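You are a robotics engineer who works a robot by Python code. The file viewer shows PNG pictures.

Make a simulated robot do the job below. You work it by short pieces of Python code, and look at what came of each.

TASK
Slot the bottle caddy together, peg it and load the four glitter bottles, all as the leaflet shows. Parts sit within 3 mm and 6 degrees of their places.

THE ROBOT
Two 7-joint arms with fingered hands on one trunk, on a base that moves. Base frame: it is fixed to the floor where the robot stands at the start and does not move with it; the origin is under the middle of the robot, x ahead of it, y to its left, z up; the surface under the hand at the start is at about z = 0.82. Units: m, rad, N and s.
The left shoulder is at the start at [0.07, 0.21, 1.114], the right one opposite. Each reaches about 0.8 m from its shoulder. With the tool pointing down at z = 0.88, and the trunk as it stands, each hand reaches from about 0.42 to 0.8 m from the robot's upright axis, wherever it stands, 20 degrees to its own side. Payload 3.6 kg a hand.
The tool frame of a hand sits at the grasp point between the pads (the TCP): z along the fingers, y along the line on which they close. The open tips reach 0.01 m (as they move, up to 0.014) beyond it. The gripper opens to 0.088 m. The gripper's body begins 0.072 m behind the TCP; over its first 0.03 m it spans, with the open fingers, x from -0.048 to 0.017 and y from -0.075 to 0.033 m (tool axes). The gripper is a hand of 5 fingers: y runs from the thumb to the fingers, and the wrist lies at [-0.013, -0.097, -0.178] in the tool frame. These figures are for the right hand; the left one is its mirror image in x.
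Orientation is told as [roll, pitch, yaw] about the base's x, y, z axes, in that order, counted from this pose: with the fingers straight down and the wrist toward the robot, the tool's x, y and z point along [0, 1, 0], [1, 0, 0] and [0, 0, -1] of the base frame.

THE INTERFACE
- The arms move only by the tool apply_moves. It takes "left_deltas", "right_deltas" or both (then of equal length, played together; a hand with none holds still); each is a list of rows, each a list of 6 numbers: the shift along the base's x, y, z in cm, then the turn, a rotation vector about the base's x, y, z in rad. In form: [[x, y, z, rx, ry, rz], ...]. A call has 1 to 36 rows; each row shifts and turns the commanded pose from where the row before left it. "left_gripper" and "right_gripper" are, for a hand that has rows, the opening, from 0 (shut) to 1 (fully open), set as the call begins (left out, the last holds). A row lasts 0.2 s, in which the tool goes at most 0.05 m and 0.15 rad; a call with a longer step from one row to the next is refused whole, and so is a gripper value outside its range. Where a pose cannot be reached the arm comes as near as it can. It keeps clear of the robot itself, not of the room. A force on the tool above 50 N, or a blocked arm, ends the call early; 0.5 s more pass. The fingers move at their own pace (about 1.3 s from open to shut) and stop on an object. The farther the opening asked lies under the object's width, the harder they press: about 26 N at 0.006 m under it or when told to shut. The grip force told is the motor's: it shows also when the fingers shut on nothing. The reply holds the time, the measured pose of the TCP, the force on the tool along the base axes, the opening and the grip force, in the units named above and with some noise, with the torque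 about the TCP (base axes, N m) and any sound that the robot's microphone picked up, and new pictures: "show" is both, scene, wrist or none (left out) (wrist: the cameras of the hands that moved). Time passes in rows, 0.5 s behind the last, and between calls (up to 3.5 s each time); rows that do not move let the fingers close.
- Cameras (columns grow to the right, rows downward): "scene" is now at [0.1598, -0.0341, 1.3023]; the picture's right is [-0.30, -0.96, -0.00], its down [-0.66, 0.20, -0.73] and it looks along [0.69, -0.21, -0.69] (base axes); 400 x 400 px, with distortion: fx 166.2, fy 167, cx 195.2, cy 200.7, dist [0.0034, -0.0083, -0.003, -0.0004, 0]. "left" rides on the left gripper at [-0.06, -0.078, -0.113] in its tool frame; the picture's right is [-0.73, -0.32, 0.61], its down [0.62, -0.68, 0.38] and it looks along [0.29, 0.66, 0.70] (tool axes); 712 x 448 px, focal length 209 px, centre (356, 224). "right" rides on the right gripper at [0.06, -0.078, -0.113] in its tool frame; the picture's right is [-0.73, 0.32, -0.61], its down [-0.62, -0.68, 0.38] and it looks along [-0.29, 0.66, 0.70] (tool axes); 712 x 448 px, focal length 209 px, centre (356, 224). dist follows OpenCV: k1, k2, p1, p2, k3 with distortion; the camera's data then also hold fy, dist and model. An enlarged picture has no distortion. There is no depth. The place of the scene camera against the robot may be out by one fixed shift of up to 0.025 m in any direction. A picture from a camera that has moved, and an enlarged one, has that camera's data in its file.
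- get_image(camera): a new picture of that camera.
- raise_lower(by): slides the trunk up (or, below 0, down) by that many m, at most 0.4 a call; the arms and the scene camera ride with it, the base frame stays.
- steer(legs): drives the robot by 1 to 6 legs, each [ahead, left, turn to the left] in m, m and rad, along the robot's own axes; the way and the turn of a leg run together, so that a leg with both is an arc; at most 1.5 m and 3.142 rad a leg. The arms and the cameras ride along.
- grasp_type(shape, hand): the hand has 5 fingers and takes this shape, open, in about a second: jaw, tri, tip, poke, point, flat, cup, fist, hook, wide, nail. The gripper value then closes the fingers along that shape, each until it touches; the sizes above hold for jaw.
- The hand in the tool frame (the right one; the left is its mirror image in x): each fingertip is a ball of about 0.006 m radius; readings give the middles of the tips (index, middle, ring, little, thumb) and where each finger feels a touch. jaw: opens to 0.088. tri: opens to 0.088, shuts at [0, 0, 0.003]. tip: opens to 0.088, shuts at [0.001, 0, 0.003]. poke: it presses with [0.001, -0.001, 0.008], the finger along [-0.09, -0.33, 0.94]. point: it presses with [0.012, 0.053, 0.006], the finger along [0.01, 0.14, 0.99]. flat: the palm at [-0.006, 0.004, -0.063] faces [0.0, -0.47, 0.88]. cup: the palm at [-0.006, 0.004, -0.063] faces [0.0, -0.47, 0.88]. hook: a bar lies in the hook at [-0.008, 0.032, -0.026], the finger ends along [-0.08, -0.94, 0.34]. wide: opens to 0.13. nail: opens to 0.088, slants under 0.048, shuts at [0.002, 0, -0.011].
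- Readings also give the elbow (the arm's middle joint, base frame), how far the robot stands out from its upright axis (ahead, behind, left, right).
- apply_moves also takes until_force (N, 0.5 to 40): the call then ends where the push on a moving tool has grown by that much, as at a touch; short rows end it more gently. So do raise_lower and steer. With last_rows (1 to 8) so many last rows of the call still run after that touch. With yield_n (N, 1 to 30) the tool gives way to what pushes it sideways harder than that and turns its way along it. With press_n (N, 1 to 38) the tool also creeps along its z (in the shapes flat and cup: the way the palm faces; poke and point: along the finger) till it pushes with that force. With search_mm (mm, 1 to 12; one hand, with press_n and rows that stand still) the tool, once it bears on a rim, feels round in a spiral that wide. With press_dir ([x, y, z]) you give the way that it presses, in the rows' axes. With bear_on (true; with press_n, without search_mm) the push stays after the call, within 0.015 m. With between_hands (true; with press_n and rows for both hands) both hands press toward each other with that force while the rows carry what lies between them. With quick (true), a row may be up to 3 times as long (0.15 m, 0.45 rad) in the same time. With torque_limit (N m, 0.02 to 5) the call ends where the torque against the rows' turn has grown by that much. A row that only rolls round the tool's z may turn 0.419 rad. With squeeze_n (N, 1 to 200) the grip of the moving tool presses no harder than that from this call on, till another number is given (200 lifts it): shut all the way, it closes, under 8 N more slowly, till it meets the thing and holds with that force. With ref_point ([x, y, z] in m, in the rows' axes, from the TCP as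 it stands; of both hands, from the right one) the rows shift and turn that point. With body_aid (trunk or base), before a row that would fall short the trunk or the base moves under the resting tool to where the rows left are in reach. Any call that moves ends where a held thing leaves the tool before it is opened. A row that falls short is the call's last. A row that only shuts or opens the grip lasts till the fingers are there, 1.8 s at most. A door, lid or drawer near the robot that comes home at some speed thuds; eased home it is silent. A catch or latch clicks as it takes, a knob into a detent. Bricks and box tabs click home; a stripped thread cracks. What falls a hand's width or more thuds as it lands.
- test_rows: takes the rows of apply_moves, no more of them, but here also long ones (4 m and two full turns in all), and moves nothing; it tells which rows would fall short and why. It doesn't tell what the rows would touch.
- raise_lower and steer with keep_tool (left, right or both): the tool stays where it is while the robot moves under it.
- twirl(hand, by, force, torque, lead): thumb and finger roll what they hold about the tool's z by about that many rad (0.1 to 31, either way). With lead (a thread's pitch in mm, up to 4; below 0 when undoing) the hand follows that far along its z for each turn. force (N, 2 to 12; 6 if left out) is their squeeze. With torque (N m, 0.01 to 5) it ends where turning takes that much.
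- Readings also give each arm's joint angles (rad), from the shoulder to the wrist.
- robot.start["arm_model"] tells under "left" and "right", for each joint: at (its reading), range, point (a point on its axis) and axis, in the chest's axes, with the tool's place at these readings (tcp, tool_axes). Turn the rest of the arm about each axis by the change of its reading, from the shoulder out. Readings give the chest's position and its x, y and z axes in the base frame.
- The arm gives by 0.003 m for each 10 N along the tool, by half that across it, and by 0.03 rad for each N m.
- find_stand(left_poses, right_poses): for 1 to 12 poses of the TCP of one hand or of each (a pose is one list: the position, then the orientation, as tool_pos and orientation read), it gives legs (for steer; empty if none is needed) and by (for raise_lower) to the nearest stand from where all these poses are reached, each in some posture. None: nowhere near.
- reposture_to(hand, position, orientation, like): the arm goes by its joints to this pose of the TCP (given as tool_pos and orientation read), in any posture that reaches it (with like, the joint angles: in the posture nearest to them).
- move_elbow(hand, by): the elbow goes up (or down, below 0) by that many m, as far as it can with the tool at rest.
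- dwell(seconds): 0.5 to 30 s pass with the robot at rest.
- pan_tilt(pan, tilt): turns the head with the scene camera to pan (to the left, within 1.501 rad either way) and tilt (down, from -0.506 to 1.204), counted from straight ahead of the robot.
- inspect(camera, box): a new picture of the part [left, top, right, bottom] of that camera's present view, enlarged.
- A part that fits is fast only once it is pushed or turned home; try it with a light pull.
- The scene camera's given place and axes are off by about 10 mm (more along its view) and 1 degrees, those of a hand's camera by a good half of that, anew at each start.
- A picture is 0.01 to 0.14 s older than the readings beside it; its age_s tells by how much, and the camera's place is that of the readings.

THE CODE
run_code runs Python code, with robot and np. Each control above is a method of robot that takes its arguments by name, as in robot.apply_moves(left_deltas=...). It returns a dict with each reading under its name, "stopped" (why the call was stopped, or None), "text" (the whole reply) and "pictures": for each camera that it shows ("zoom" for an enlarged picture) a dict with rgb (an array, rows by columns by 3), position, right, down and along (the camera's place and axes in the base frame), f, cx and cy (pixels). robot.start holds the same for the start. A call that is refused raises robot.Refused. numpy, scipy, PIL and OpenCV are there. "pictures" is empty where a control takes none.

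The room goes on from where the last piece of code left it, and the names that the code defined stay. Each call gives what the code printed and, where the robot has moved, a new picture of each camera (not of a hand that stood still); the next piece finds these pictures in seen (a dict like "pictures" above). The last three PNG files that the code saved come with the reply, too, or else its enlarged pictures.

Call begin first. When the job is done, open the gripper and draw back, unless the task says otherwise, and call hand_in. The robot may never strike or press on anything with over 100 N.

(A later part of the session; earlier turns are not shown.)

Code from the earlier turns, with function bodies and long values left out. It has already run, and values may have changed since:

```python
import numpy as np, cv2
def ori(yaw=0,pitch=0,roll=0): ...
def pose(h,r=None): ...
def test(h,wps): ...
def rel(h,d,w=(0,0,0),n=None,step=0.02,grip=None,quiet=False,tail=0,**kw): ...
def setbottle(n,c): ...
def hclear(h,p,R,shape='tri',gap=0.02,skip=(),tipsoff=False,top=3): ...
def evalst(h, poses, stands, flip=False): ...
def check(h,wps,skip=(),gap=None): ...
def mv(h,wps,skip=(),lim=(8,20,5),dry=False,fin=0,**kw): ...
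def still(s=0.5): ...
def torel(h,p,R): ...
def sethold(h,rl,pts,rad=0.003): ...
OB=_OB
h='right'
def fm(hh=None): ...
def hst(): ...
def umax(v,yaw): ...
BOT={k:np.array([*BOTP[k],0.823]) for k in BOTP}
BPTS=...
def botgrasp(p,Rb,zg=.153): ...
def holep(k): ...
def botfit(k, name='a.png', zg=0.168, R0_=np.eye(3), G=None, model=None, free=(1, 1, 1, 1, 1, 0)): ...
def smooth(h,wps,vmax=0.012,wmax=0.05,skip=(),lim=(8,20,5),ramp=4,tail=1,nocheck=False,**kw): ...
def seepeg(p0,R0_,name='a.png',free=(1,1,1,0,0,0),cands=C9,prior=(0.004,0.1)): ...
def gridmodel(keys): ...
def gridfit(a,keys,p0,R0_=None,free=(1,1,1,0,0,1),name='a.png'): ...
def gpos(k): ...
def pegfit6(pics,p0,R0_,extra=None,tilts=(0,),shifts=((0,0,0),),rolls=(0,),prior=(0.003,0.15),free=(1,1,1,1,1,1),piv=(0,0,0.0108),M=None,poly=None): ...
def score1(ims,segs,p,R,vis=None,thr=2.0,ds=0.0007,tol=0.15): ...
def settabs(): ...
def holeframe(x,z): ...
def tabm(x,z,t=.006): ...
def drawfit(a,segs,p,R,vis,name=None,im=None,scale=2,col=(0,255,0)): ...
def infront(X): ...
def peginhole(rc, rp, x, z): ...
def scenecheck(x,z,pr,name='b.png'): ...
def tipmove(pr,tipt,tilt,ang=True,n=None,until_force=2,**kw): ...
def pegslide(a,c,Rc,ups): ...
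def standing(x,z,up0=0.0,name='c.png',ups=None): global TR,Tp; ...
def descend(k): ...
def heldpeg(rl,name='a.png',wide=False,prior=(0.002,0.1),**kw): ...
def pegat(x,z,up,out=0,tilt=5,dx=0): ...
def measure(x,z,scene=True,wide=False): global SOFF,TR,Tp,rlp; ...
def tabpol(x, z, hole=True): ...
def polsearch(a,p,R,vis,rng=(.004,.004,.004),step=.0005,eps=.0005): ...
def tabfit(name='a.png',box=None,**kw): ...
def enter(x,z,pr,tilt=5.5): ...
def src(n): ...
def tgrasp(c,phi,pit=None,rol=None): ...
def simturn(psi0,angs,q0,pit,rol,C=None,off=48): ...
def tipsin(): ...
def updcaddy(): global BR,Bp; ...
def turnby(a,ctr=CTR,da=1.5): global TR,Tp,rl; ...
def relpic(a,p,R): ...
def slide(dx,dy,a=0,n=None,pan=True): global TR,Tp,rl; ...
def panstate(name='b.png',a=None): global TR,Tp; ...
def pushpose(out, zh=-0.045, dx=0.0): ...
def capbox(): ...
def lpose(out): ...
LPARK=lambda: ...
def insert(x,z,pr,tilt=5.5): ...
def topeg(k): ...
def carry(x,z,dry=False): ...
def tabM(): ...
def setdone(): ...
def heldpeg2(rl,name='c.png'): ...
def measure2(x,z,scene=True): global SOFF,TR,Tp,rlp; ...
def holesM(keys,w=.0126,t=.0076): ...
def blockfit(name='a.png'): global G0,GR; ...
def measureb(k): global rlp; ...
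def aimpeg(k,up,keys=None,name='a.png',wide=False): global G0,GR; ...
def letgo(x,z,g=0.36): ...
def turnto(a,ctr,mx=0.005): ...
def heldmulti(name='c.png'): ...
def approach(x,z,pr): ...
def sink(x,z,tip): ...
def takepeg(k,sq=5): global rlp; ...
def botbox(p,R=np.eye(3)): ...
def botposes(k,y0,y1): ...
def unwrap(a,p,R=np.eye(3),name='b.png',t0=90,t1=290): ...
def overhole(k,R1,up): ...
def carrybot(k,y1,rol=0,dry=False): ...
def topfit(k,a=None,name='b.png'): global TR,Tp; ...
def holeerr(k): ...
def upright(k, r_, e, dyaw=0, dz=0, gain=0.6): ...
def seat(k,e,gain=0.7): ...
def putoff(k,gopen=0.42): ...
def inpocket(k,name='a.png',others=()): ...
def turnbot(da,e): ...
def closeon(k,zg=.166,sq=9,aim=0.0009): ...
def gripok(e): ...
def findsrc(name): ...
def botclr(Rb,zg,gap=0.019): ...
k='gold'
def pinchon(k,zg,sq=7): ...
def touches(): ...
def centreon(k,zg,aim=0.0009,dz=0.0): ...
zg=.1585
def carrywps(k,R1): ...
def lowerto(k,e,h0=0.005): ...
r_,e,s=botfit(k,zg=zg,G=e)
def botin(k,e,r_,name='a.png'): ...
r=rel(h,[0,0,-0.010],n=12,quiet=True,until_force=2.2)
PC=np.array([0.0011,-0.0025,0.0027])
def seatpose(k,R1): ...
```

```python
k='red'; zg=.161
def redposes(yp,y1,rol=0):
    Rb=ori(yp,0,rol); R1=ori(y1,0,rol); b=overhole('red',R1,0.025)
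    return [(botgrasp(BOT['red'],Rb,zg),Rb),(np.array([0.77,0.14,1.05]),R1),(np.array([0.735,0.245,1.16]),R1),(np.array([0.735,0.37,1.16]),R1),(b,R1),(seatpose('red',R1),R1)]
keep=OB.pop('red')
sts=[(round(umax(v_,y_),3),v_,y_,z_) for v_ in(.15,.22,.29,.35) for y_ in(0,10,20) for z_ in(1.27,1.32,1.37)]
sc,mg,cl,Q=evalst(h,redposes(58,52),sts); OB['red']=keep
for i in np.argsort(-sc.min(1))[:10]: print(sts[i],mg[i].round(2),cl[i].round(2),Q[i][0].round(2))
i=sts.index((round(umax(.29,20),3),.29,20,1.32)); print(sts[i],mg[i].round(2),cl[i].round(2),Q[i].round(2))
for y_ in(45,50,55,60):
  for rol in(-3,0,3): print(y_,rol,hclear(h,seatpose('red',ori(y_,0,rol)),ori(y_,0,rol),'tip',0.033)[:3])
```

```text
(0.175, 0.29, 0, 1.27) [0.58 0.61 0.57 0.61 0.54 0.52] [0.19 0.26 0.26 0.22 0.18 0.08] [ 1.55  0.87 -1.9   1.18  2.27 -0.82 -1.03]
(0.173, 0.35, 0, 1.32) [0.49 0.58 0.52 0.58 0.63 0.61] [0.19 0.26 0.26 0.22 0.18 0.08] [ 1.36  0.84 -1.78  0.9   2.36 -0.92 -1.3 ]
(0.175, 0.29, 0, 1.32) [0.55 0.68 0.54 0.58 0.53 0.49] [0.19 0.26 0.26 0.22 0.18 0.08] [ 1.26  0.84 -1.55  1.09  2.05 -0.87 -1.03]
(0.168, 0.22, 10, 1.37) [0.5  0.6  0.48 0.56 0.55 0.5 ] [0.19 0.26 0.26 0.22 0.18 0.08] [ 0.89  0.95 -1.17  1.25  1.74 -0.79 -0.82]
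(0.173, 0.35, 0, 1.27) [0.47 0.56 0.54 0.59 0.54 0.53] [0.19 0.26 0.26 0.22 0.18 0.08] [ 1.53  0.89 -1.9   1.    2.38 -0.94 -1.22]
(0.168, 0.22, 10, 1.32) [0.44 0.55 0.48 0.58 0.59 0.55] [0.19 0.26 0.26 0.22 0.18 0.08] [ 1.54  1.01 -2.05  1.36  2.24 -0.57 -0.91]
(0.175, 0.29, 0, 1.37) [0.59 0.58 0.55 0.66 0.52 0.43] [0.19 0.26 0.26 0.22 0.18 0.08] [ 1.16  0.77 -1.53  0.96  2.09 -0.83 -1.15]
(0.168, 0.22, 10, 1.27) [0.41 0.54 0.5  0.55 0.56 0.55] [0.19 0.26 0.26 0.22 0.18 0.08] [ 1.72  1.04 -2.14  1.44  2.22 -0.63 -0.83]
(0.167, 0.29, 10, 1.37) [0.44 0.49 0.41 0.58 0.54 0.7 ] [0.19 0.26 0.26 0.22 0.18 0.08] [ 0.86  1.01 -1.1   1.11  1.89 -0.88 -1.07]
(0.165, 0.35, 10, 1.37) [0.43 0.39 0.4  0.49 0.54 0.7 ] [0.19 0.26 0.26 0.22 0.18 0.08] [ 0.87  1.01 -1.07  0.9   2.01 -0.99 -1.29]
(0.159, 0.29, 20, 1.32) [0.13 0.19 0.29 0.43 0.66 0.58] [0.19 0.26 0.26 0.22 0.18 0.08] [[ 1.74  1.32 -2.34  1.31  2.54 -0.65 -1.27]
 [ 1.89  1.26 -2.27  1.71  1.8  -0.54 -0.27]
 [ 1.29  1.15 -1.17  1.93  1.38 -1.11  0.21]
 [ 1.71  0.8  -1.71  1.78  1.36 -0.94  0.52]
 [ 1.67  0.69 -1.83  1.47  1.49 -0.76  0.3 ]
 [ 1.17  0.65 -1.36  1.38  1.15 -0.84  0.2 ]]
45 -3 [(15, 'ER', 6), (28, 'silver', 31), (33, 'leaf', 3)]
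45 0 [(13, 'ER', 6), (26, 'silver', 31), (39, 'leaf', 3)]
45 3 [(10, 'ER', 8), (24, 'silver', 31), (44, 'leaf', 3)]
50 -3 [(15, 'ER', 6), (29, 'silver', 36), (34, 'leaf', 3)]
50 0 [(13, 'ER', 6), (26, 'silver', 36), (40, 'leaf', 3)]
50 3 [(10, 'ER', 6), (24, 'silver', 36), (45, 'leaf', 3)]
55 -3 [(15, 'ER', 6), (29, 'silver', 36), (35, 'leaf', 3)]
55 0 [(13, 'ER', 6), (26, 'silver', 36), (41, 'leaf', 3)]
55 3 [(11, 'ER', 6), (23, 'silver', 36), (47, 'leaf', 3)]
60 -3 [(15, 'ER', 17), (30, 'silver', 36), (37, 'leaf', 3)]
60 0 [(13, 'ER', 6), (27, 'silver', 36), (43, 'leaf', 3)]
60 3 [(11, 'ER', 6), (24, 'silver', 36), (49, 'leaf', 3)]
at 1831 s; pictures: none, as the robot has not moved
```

```python
pk=BOT['pink'].copy(); setbottle('pink',holep('pink'))
for y_ in(45,52,60): print(y_,hclear(h,seatpose('red',ori(y_,0,0)),ori(y_,0,0),'tip',0.033)[:4])
setbottle('pink',pk)
k='pink'; zg=.1585
for yp,y1 in((0,5),(10,15),(15,20)):
    Rb=ori(yp,0,16); R1=ori(y1,0,16); pG=botgrasp(BOT[k],Rb,zg)
    w0=[(np.array([0.87,0.3,1.16]),ori(20,0,16)),(np.array([0.88,0.1,1.13]),Rb),(pG+[0,0,0.07],Rb),(pG,Rb)]
    w1=[(pG+[0,0,0.02],Rb),(np.array([0.905,0.10,1.03]),R1),(np.array([0.80,0.17,1.10]),R1),(np.array([0.735,0.245,1.158]),R1),(np.array([0.735,0.43,1.158]),R1),(overhole(k,R1,0.06),R1),(seatpose(k,R1),R1)]
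    print(yp,check(h,w0,skip=(k,)),test(h,w0+w1).split('\n')[0][:150]); print('    ',check(h,w0+w1,skip=(k,)))
```

```text
45 [(13, 'ER', 6), (26, 'silver', 31), (39, 'leaf', 3)]
52 [(13, 'ER', 6), (26, 'silver', 36), (39, 'pink', 22)]
60 [(13, 'ER', 6), (27, 'silver', 36), (36, 'pink', 22)]
0 {'hand': (74, 'ER', 39), 'arm': (136, 'red'), 'held': (999,), 'margin': 0.45, 'err': 0.0002, 'q': array([ 1.08,  0.98, -1.28,  0.56,  1.99, -0.69, -0.28])} every row is in reach
     {'hand': (20, 'gold', 21), 'arm': (64, 'leaf'), 'held': (999,), 'margin': 0.1, 'err': 0.0002, 'q': array([ 1.29,  0.45, -1.59,  1.34,  0.74, -0.96,  1.52])}
10 {'hand': (74, 'ER', 39), 'arm': (140, 'red'), 'held': (999,), 'margin': 0.16, 'err': 0.0076, 'q': array([ 1.09,  0.86, -1.1 ,  0.31,  2.01, -0.87, -0.64])} right hand would fall short: row 4 (row 4: the arm is stretched; short by 0.024 m and 0.0 rad; another posture of the arm reaches the last pose; with 
     {'hand': (20, 'gold', 21), 'arm': (67, 'leaf'), 'held': (999,), 'margin': 0.16, 'err': 0.0076, 'q': array([ 1.21,  0.47, -1.46,  1.31,  0.81, -0.89,  1.22])}
15 {'hand': (74, 'ER', 39), 'arm': (139, 'red'), 'held': (999,), 'margin': 0.16, 'err': 0.0237, 'q': array([ 0.91,  0.84, -0.43,  0.48,  1.44, -1.03, -0.61])} right hand would fall short: row 4, 5 (row 4: the arm is stretched; short by 0.07 m and 0.0 rad; another posture of the arm reaches the last pose; wit
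     {'hand': (21, 'gold', 21), 'arm': (59, 'leaf'), 'held': (999,), 'margin': 0.02, 'err': 0.0237, 'q': array([ 1.01,  0.42, -1.09,  1.29,  0.73, -0.99,  0.91])}
at 1831 s; pictures: scene
```

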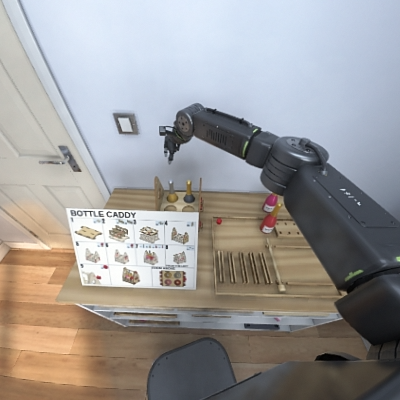

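```python
Rb=ori(0,0,16); pG=botgrasp(BOT[k],Rb,zg)
mv(h,[(np.array([0.87,0.3,1.16]),ori(15,0,16)),(np.array([0.88,0.1,1.13]),Rb),(pG+[0,0,0.055],Rb)],step=0.025,grip=0.42)
def hoverfit(k): return botfit(k,zg=zg,G=torel(h,BOT[k]+[0,0,zg],np.eye(3))[0])
r_,e,s=hoverfit(k); r_,e,s=hoverfit(k)
```

```text
check {'hand': (27, 'pink', 39), 'arm': (177, 'wall'), 'held': (999,), 'margin': 0.45, 'err': 0.0002, 'q': array([ 1.19,  1.09, -1.35,  0.75,  1.88, -0.73, -0.1 ])} 
t=1836.9 stop=None baseT=(0.157,0.291,19.9) chest_z=1.3214
 right: p=[ 0.9154 -0.0362  1.0364] ypr=[ 0.1  0.  16. ] F=[-0.3  0.3 -0.7] M=[-0.04 -0.02 -0.01] gap=0.0355 gf=0.1 el=[ 0.532 -0.067  1.265] q=[ 1.18  1.08 -1.31  0.74  1.86 -0.74 -0.1 ]
  | stops so far: 1
  arm clear (175, 'wall')
  pink [ 0.9127 -0.0363  0.8218] axis [-0.003  0.001  1.   ] (80, 106) neck in tool [-14.9  -3.2  54.4] gap 0.0355 gf 0.1 touch []
  pink [ 0.9128 -0.0363  0.8214] axis [-0.002  0.001  1.   ] (83, 106) neck in tool [-15.1  -3.   54.8] gap 0.0355 gf 0.1 touch []
at 1837 s; pictures: scene, right, a.png
```

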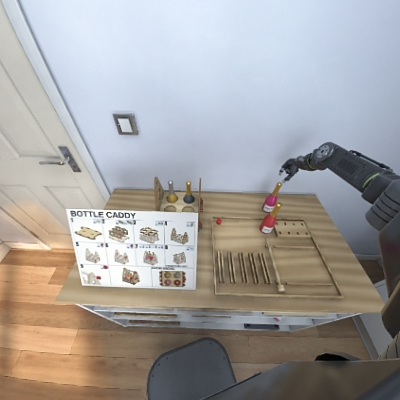

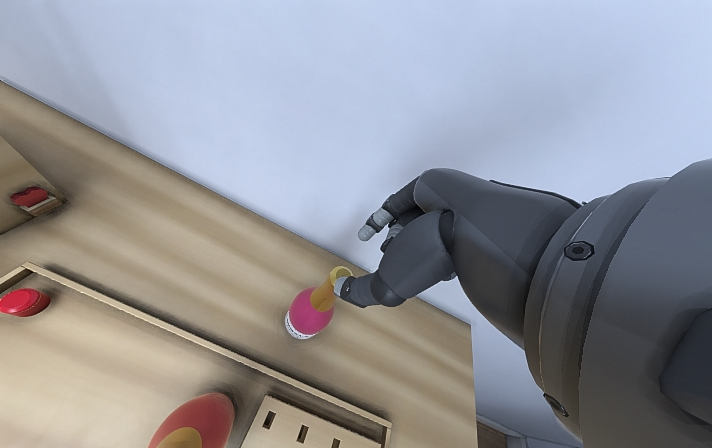

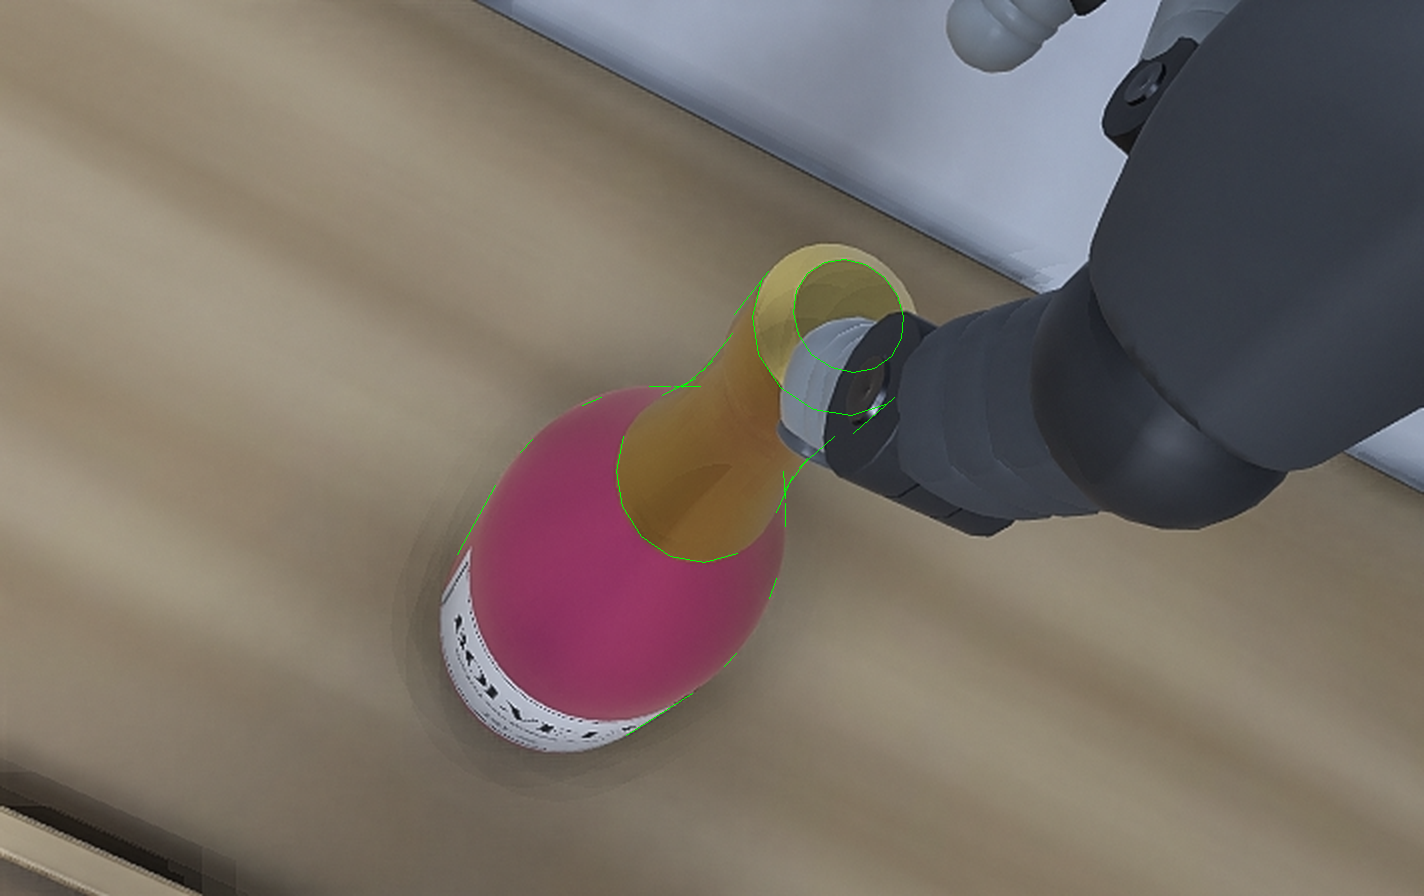

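```python
pG=botgrasp(BOT[k],Rb,zg)
mv(h,[(pG+[0,0,0.04],Rb),(pG+[0,0,0.008],Rb)],skip=(k,),step=0.006,until_force=2.0)
PC=np.array([0.0011,-0.0025,0.0025]); centreon(k,zg); r_,e=pinchon(k,zg,9)
```

```text
check {'hand': (80, 'wall', 21), 'arm': (144, 'red'), 'held': (999,), 'margin': 0.53, 'err': 0.0002, 'q': array([ 1.09,  0.98, -1.26,  0.57,  1.96, -0.7 , -0.26])} 
t=1839.3 stop=None baseT=(0.157,0.291,19.9) chest_z=1.3214
 right: p=[ 0.9154 -0.0386  0.991 ] ypr=[ 0.1  0.  16. ] F=[-0.   0.3  1.3] M=[ 0.   -0.01  0.02] gap=0.0355 gf=0.1 el=[ 0.542 -0.043  1.238] q=[ 1.08  0.98 -1.24  0.56  1.94 -0.71 -0.26]
  | stops so far: 1
  arm clear (145, 'red')
  pink [ 0.9116 -0.0366  0.8221] axis [ 0.036 -0.006  0.999] (54, 91) neck in tool [-1.7  1.7 11.6] gap 0.0355 gf 0.1 touch []
  pink [ 0.9134 -0.0363  0.8206] axis [-0.003  0.     1.   ] (75, 90) neck in tool [ 0.8 -5.5  6. ] gap 0.0355 gf 0.1 touch []
  pink [ 0.9137 -0.0351  0.8213] axis [-0.001  0.003  1.   ] (85, 100) neck in tool [ 0.8 -3.9  4.2] gap 0.0355 gf 0.1 touch []
  pink [ 0.9111 -0.0357  0.8208] axis [-0.003  0.002  1.   ] (71, 92) neck in tool [ 1.8 -4.   2.6] gap 0.0355 gf 0.1 touch []
  pink [ 0.9126 -0.0357  0.8205] axis [-0.002  0.002  1.   ] (71, 92) neck in tool [ 0.8 -3.3  2.7] gap 0.0355 gf 0.1 touch []
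  pink [ 0.9122 -0.0355  0.821 ] axis [-0.004  0.001  1.   ] (75, 97) neck in tool [ 1.1 -3.8  2.2] gap 0.0138 gf 9.4 touch [[1.0, 7.2, 3.8], [0.4, -13.3, 2.9]]
  hand [ 0.9164 -0.0378  0.9827] [ 0.1  0.1 16.2] F [0.45 0.26 0.16] 
touch dist 0.02052851675109529 [[0.001, 0.0072, 0.0038], None, None, None, [0.0004, -0.0133, 0.0029]]
at 1848 s; pictures: scene, right, a.png
```

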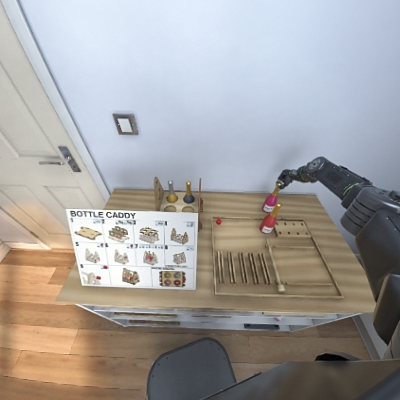

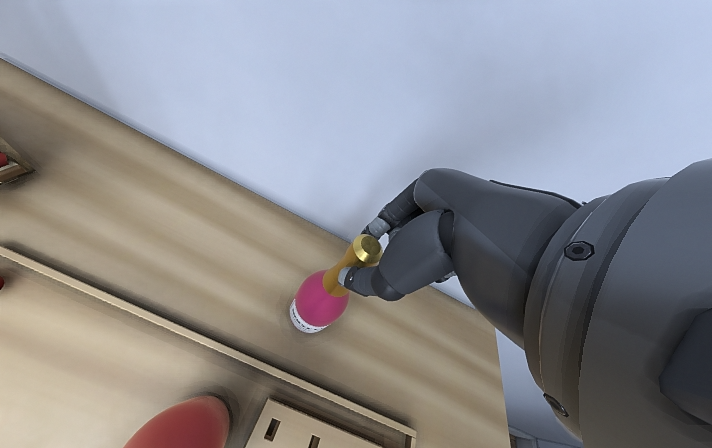

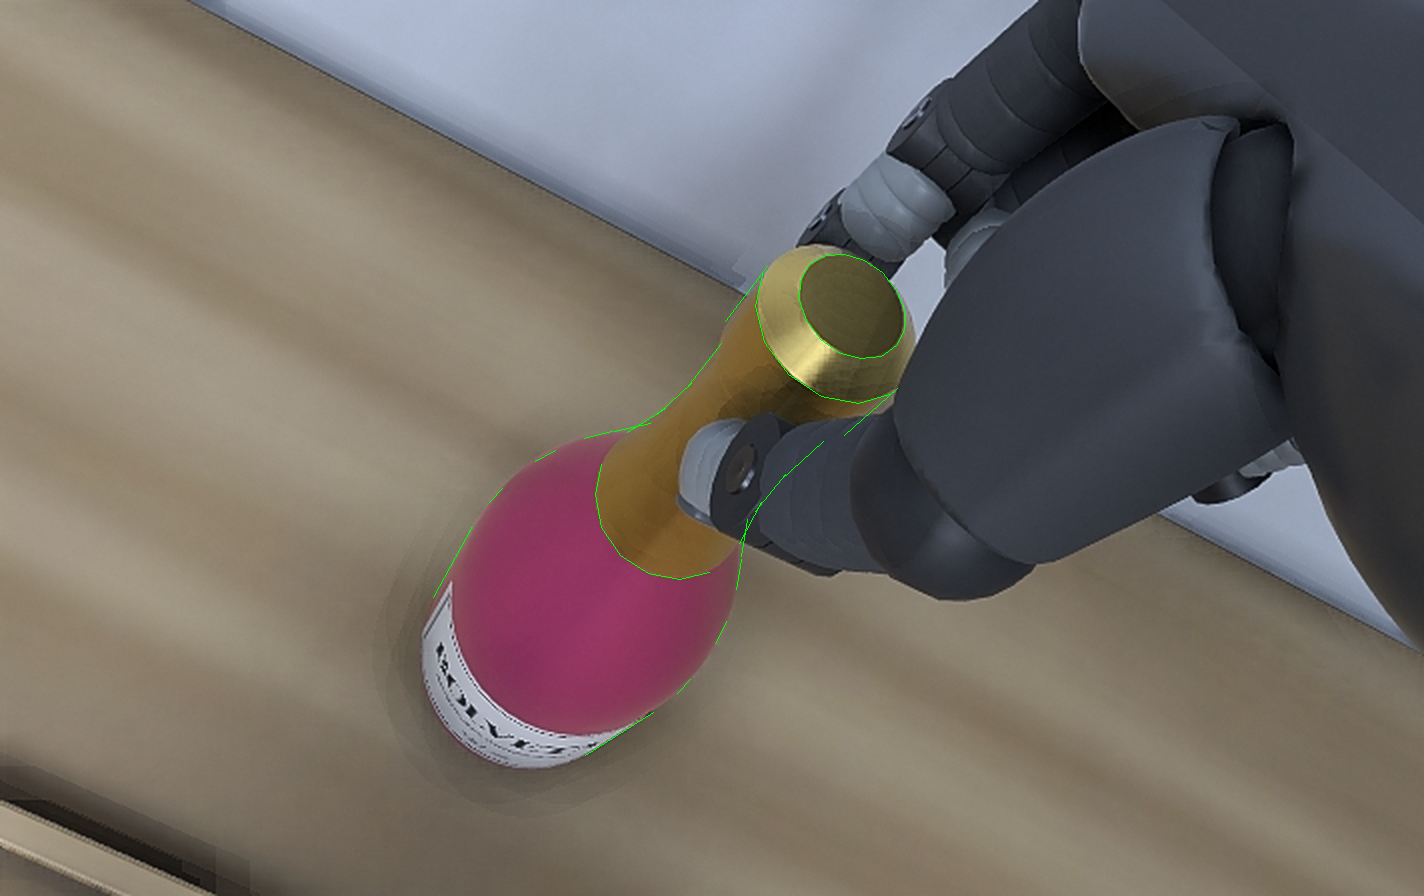

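```python
rel(h,[0,0,0.003],n=3,tail=4,quiet=True); hst(); r_,e,s=botfit(k,zg=zg); OB.pop(k,None); sethold(h,r_,BPTS)
assert abs(e[0]-0.0011)<0.001 and e[2]<0.0045
p0,Rb=pose(h)
smooth(h,(p0+[0,0,0.003],Rb),nocheck=True,ramp=4)
smooth(h,(p0+[-0.004,0.11,0.003],Rb),nocheck=True,ramp=7,vmax=0.01); still(1); r_,e,s=botfit(k,zg=zg,G=e); hst()
PC=e.copy(); sethold(h,r_,BPTS)
R1=ori(6,0,16); Rm=ori(22,0,16); b=overhole(k,R1,0.025)-[0,0.004,0]
wps=[(pose(h)[0]+[0,0.01,0.04],Rb),(np.array([0.80,0.17,1.10]),ori(10,0,16)),(np.array([0.74,0.245,1.158]),Rm),(np.array([0.74,0.43,1.158]),Rm),(np.r_[b[:2],1.14],R1),(b,R1)]
for i in range(1,len(wps)+1): print(check(h,wps[:i]))
print(test(h,wps+[(seatpose(k,R1),R1)]).split('\n')[0])
```

```text
hand [ 0.9149 -0.0378  0.9855] [ 0.1  0.  16.2] F [ 0.09  0.09 -3.32] 
  pink [ 0.9117 -0.0319  0.8239] axis [ 0.003 -0.016  1.   ] (77, 98) neck in tool [ 1.  -4.   2.1] gap 0.0138 gf 9.5 touch [[0.7, 6.9, 4.3], [-0.4, -12.9, 1.6]]
  pink [0.9054 0.0774 0.8276] axis [ 0.009 -0.011  1.   ] (71, 95) neck in tool [ 1.  -3.5  2.7] gap 0.0137 gf 8.9 touch [[0.6, 7.3, 4.0], [0.8, -12.6, 2.4]]
  hand [0.9097 0.0738 0.9887] [ 0.1  0.  16. ] F [ 0.29 -0.04 -3.49] 
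{'hand': (85, 'wall', 21), 'arm': (119, 'red'), 'held': (37, 'tray'), 'margin': 0.81, 'err': 0.0001, 'q': array([ 1.32,  1.06, -1.6 ,  1.1 ,  1.53, -0.6 ,  0.51])}
{'hand': (85, 'wall', 21), 'arm': (119, 'red'), 'held': (37, 'tray'), 'margin': 0.61, 'err': 0.0002, 'q': array([ 1.47,  1.27, -1.61,  1.77,  1.22, -0.8 ,  0.91])}
{'hand': (85, 'wall', 21), 'arm': (119, 'red'), 'held': (37, 'tray'), 'margin': 0.46, 'err': 0.0002, 'q': array([ 1.57,  1.22, -1.55,  1.98,  1.29, -0.95,  0.9 ])}
{'hand': (85, 'wall', 21), 'arm': (119, 'red'), 'held': (21, 'ER'), 'margin': 0.36, 'err': 0.0002, 'q': array([ 1.58,  0.66, -1.56,  1.72,  1.11, -1.06,  1.24])}
{'hand': (76, 'EL', 23), 'arm': (119, 'red'), 'held': (21, 'EL'), 'margin': 0.3, 'err': 0.0002, 'q': array([ 1.56,  0.51, -1.59,  1.46,  1.  , -1.12,  1.44])}
{'hand': (52, 'EL', 23), 'arm': (119, 'red'), 'held': (21, 'EL'), 'margin': 0.3, 'err': 0.0002, 'q': array([ 1.5 ,  0.5 , -1.61,  1.45,  0.94, -1.07,  1.47])}
every row is in reach
at 1856 s; pictures: scene, right, a.png
```

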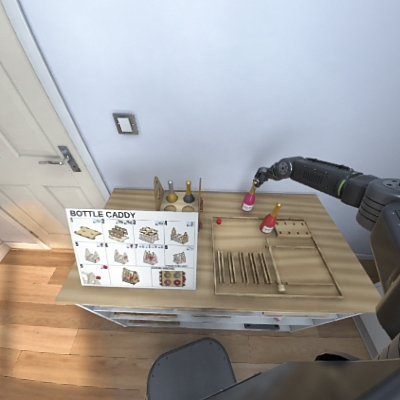

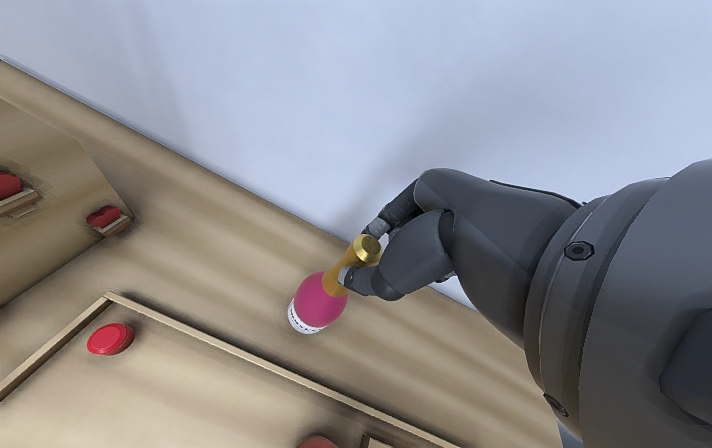

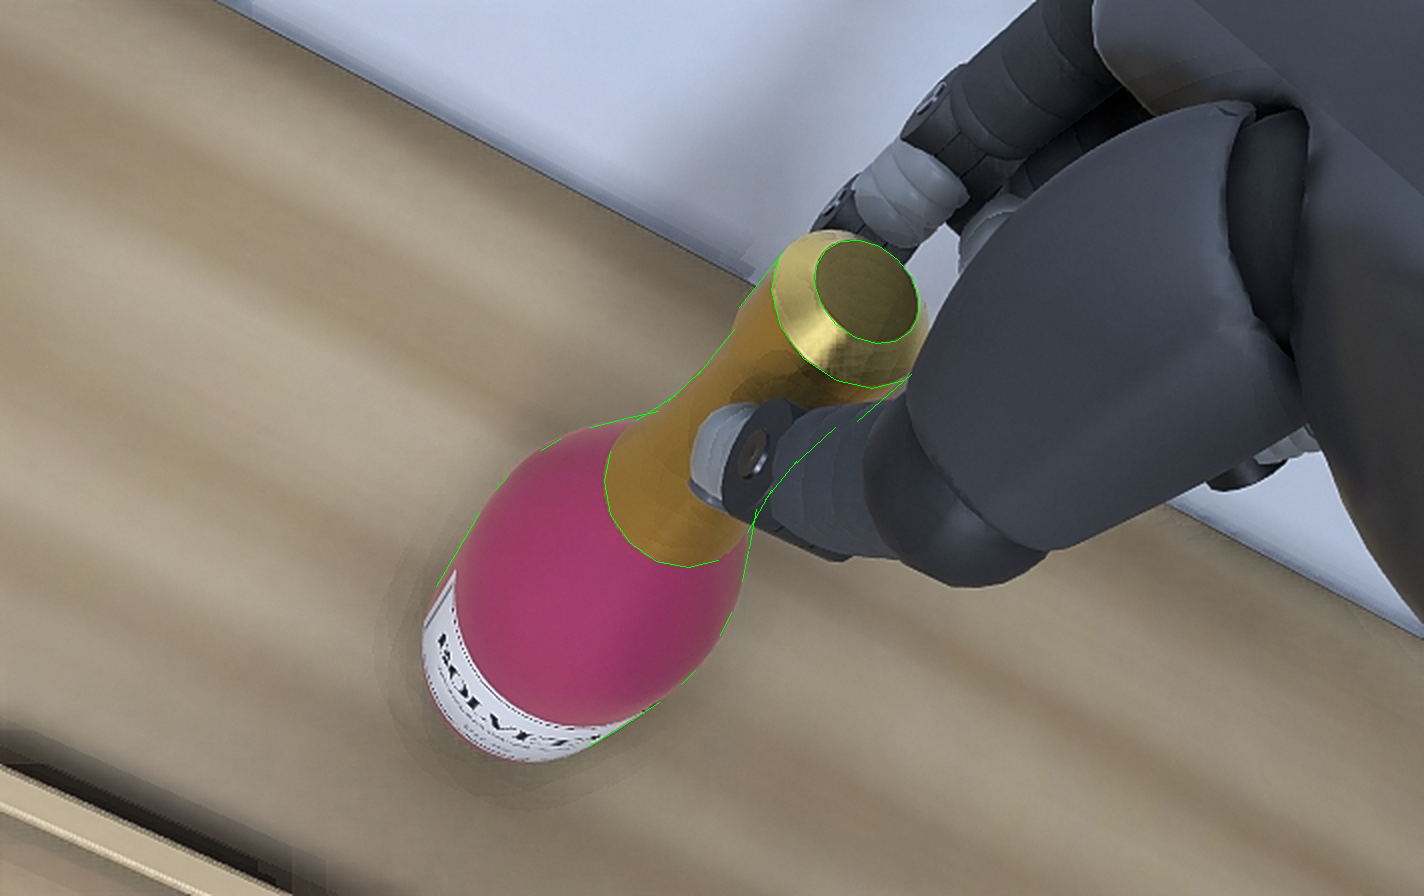

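```python
smooth(h,wps[:3],lim=(8,20,8),ramp=7,vmax=0.01); r_,e,s=botfit(k,zg=zg,G=e); hst()
assert abs(e[0]-PC[0])<0.0012 and e[2]<0.006
smooth(h,wps[3:],lim=(8,20,8),ramp=7,vmax=0.01); still(1); r_,e,s=botfit(k,zg=zg,G=e); topfit(k); d=holeerr(k); hst()
```

```text
check {'hand': (85, 'wall', 21), 'arm': (119, 'red'), 'held': (37, 'tray'), 'margin': 0.46, 'err': 0.0002, 'q': array([ 1.57,  1.22, -1.55,  1.98,  1.29, -0.95,  0.9 ])} 
  pink [0.7356 0.2456 0.9973] axis [ 0.006 -0.016  1.   ] (79, 94) neck in tool [ 1.7 -4.6  1.4] gap 0.0137 gf 8.5 touch [[0.9, 6.5, 3.8], [1.4, -12.8, 1.8]]
  hand [0.7407 0.2439 1.1584] [21.6  0.  15.6] F [ 0.32  0.25 -4.  ] 
check {'hand': (52, 'EL', 23), 'arm': (154, 'leaf'), 'held': (21, 'EL'), 'margin': 0.29, 'err': 0.0002, 'q': array([ 1.5 ,  0.51, -1.6 ,  1.46,  0.94, -1.07,  1.46])} 
  pink [0.795  0.448  0.9457] axis [-0.005 -0.003  1.   ] (74, 92) neck in tool [ 0.9 -3.9  2.9] gap 0.0126 gf 8.6 touch [[-0.4, 8.1, 4.2], [-0.5, -13.5, 2.5]]
  top (106, 106) [0.8318 0.4126 0.9157] 1.11
  to hole mm [  0.1   3.8 -29.9]
  hand [0.7976 0.447  1.1064] [ 6.4  0.1 16. ] F [ 0.16  0.16 -3.62]
at 1882 s; pictures: scene, right, a.png, b.png
```

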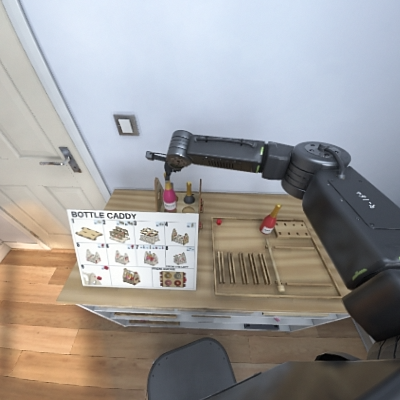

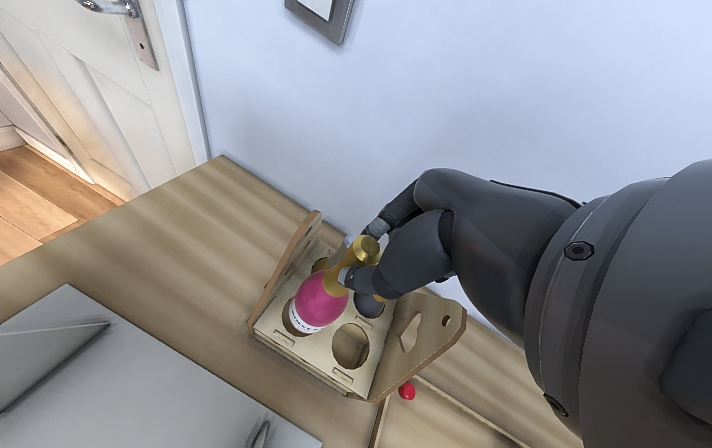

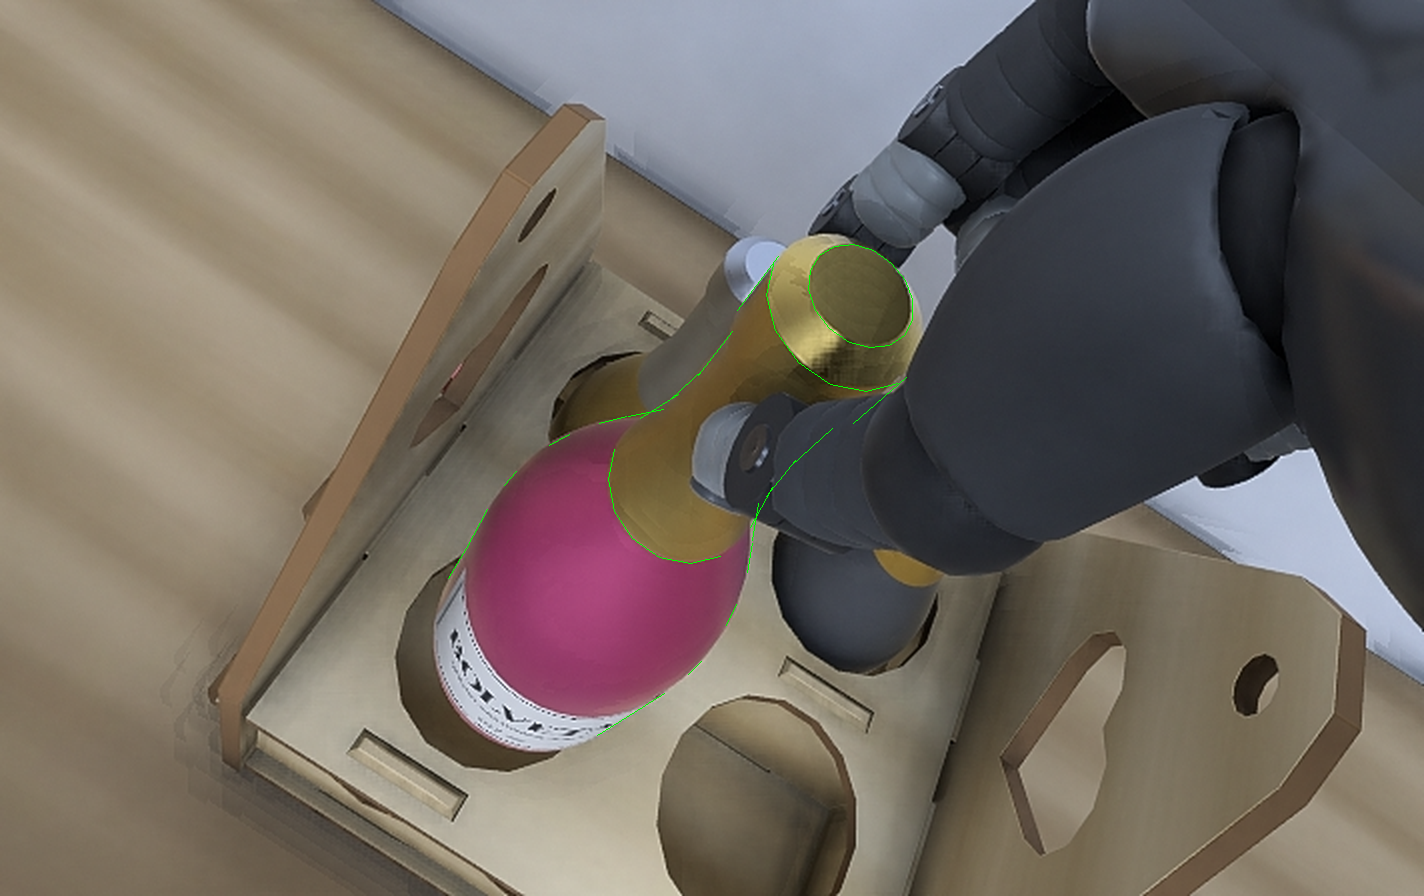

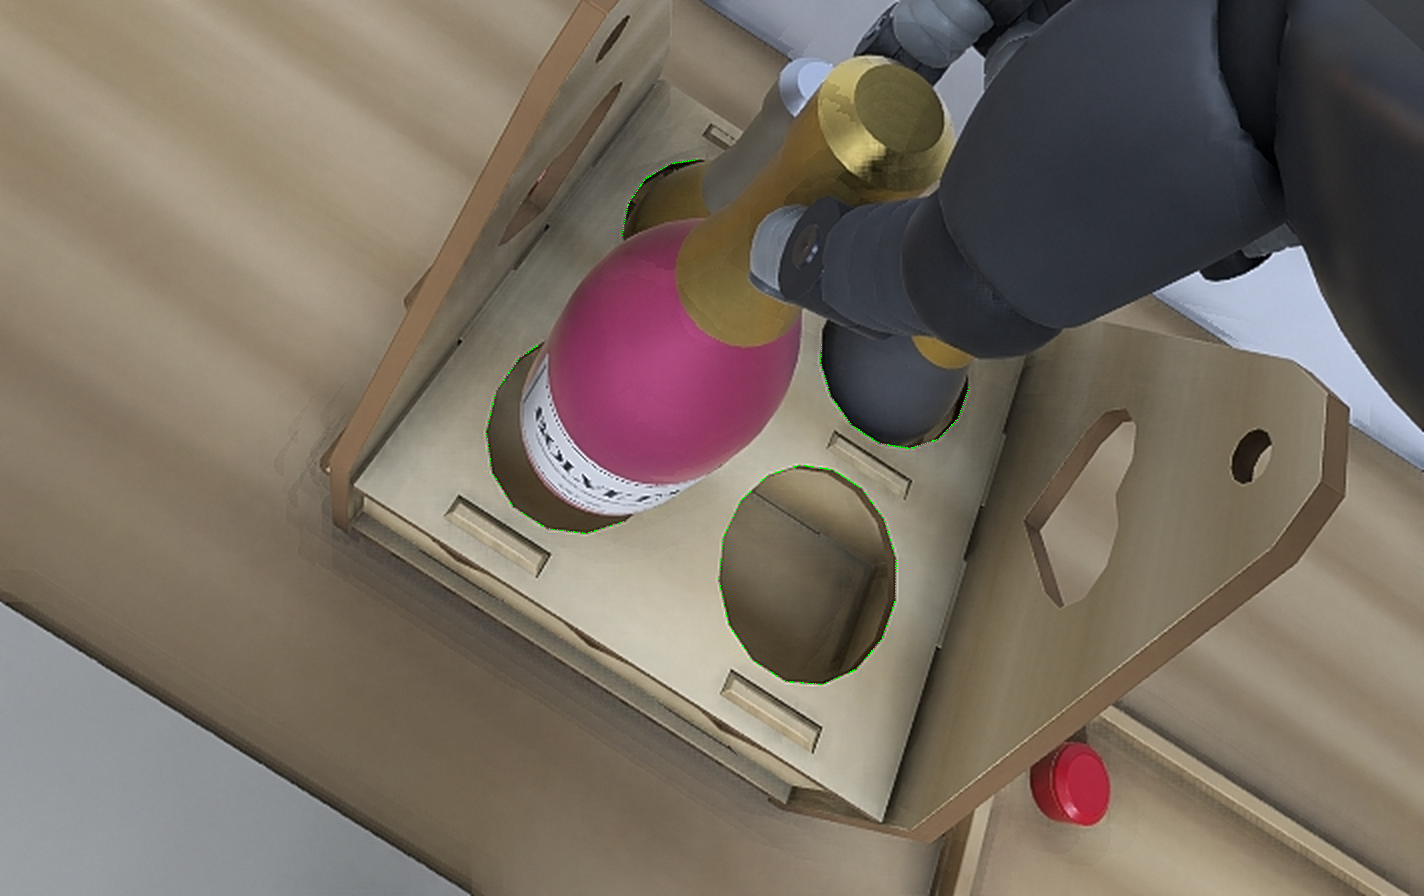

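```python
r_,e=lowerto(k,e); hst(); d=holeerr(k); assert np.hypot(*d[:2])<0.0012
r=rel(h,[0,0,-0.025],n=14,tail=3,quiet=True,until_force=2.0); print(r['stopped']); still(0.5); hst(); print(fm()); assert not r['stopped']
r2,Rbot=botin(k,e,r_); print(check(h,[(pose(h)[0]+[0,0,-0.056],None)]))
```

```text
to hole mm [  0.1   3.8 -29.9]
  pink [0.7939 0.4556 0.923 ] axis [-0.    -0.015  1.   ] (82, 95) neck in tool [ 1.  -3.8  2.9] gap 0.0126 gf 8.6 touch [[-0.8, 7.8, 3.3], [0.1, -13.3, 2.9]]
  top (95, 95) [0.8321 0.4139 0.9147] 1.0
  to hole mm [ 1.5 -2.3 -8.4]
  pink [0.796  0.4535 0.9244] axis [-0.004 -0.008  1.   ] (78, 95) neck in tool [ 0.9 -3.7  3. ] gap 0.0126 gf 8.9 touch [[0.5, 8.2, 3.5], [-0.2, -12.6, 2.6]]
  top (99, 99) [0.8329 0.4151 0.9161] 1.1
  to hole mm [ 0.1  0.8 -8.3]
  hand [0.7984 0.4491 1.0845] [ 6.4  0.1 16. ] F [ 0.24 -0.2  -3.36] 
  to hole mm [ 0.1  0.8 -8.3]
None
  hand [0.7999 0.4505 1.0586] [ 6.4  0.1 16. ] F [ 0.21  0.1  -3.55] 
[ 0.2059  0.1029 -3.55  ]
  top (101, 101) [0.8319 0.4132 0.9168] 1.06
   (70, 82) axis [ 0.007 -0.017  1.   ] foot off [-1.1  1.5 54.5] mid off [-0.6  0.1] neck off [-0.  -1.2]
{'hand': (19, 'gold', 21), 'arm': (61, 'leaf'), 'held': (-50, 'caddy'), 'margin': 0.43, 'err': 0.0001, 'q': array([ 1.29,  0.45, -1.63,  1.32,  0.75, -0.9 ,  1.51])}
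at 1891 s; pictures: scene, right, b.png, a.png
```

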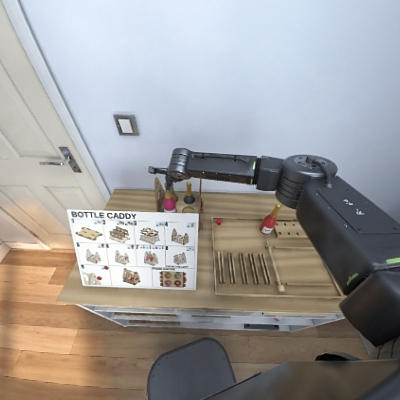

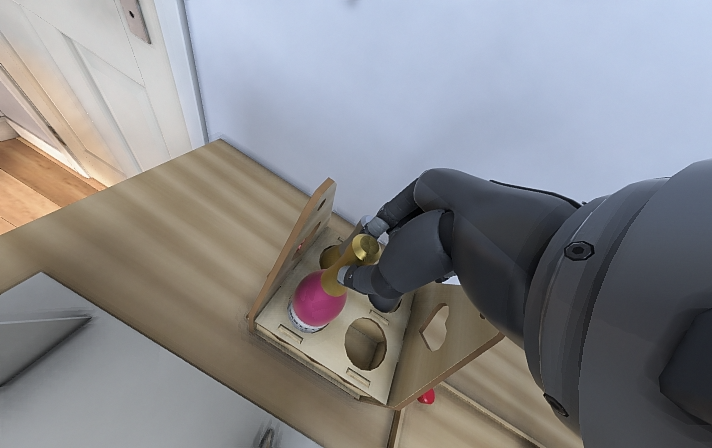

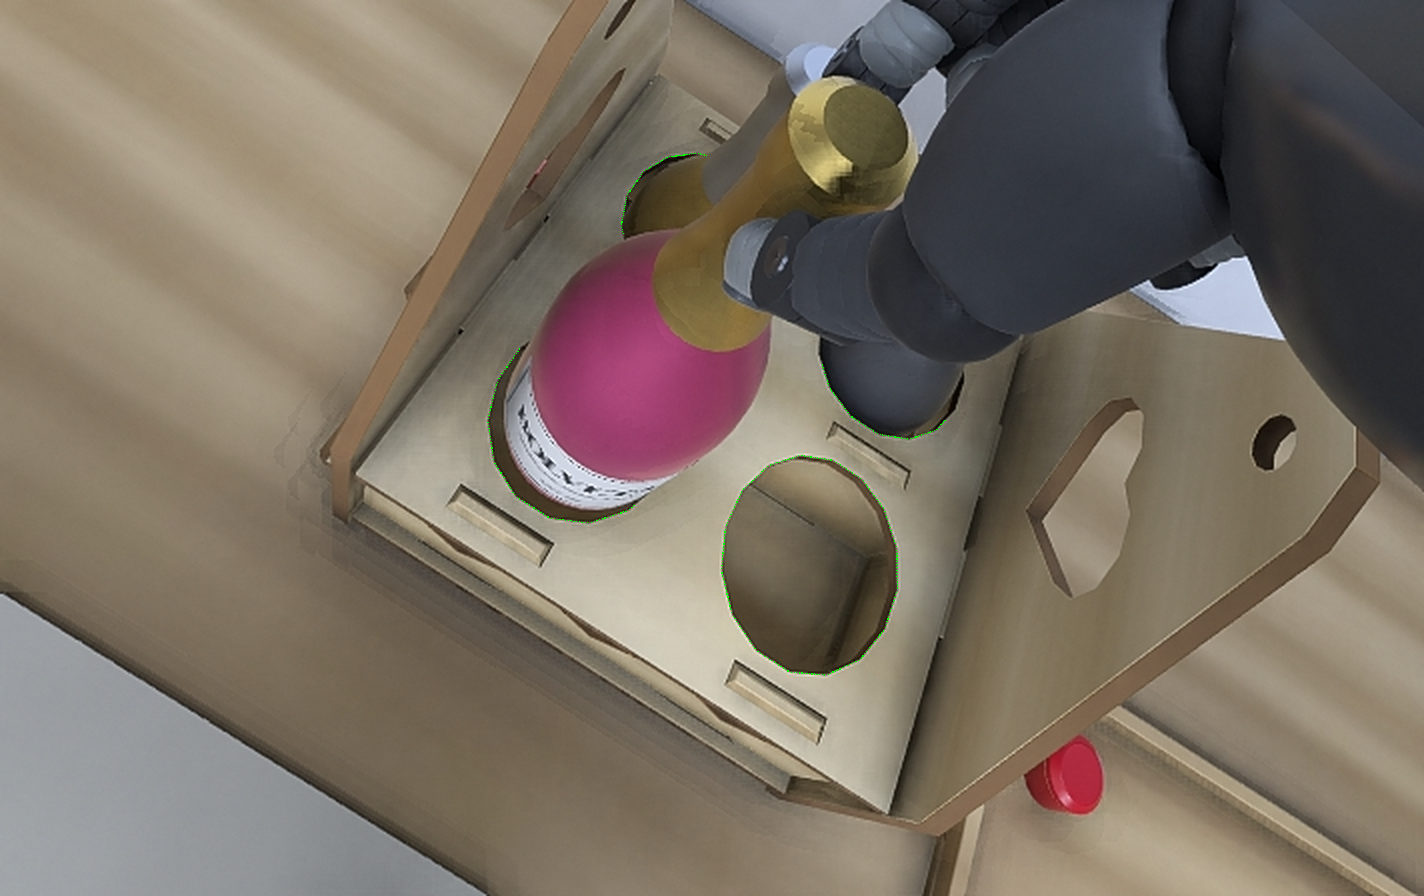

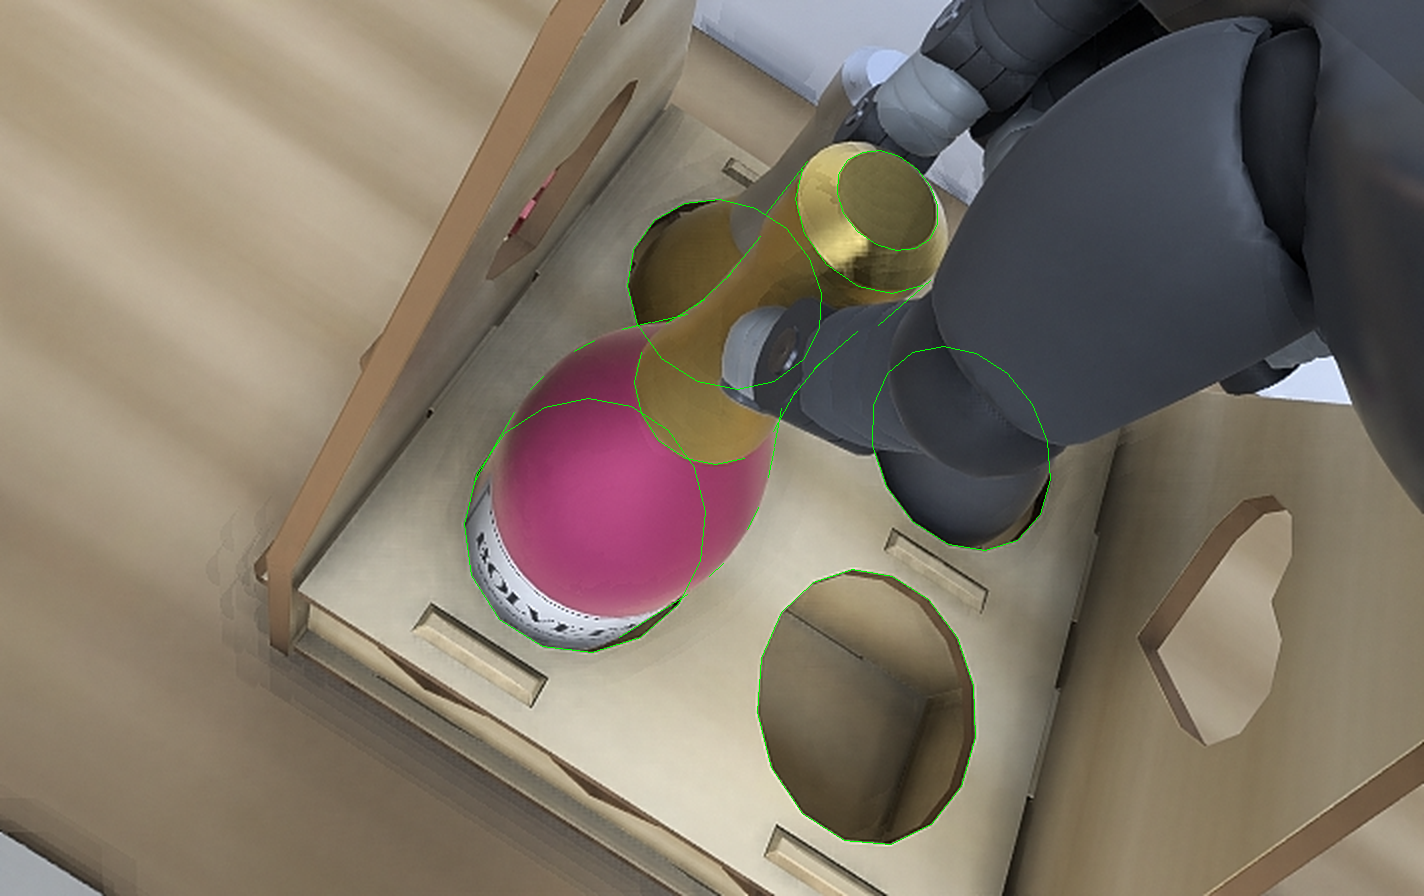

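```python
smooth(h,(pose(h)[0]+[0.0005,-0.0003,-0.047],None),vmax=0.004,ramp=5,nocheck=True,tail=4,until_force=2.0); hst()
r2,Rbot=botin(k,e,r_); still(1); r2,Rbot=botin(k,e,r_)
```

```text
hand [0.799  0.4489 1.0119] [ 6.4  0.1 16. ] F [ 0.22  0.17 -3.56] 
  top (87, 87) [0.8314 0.4137 0.9155] 1.02
   (40, 57) axis [ 0.005 -0.01   1.   ] foot off [-3.8  0.3 13.9] mid off [-3.4 -0.5] neck off [-3.  -1.3]
  top (80, 80) [0.8315 0.4136 0.9155] 1.0
   (46, 57) axis [ 0.006 -0.011  1.   ] foot off [-3.8  0.4 13.7] mid off [-3.4 -0.5] neck off [-2.9 -1.3]
at 1896 s; pictures: scene, right, a.png
```

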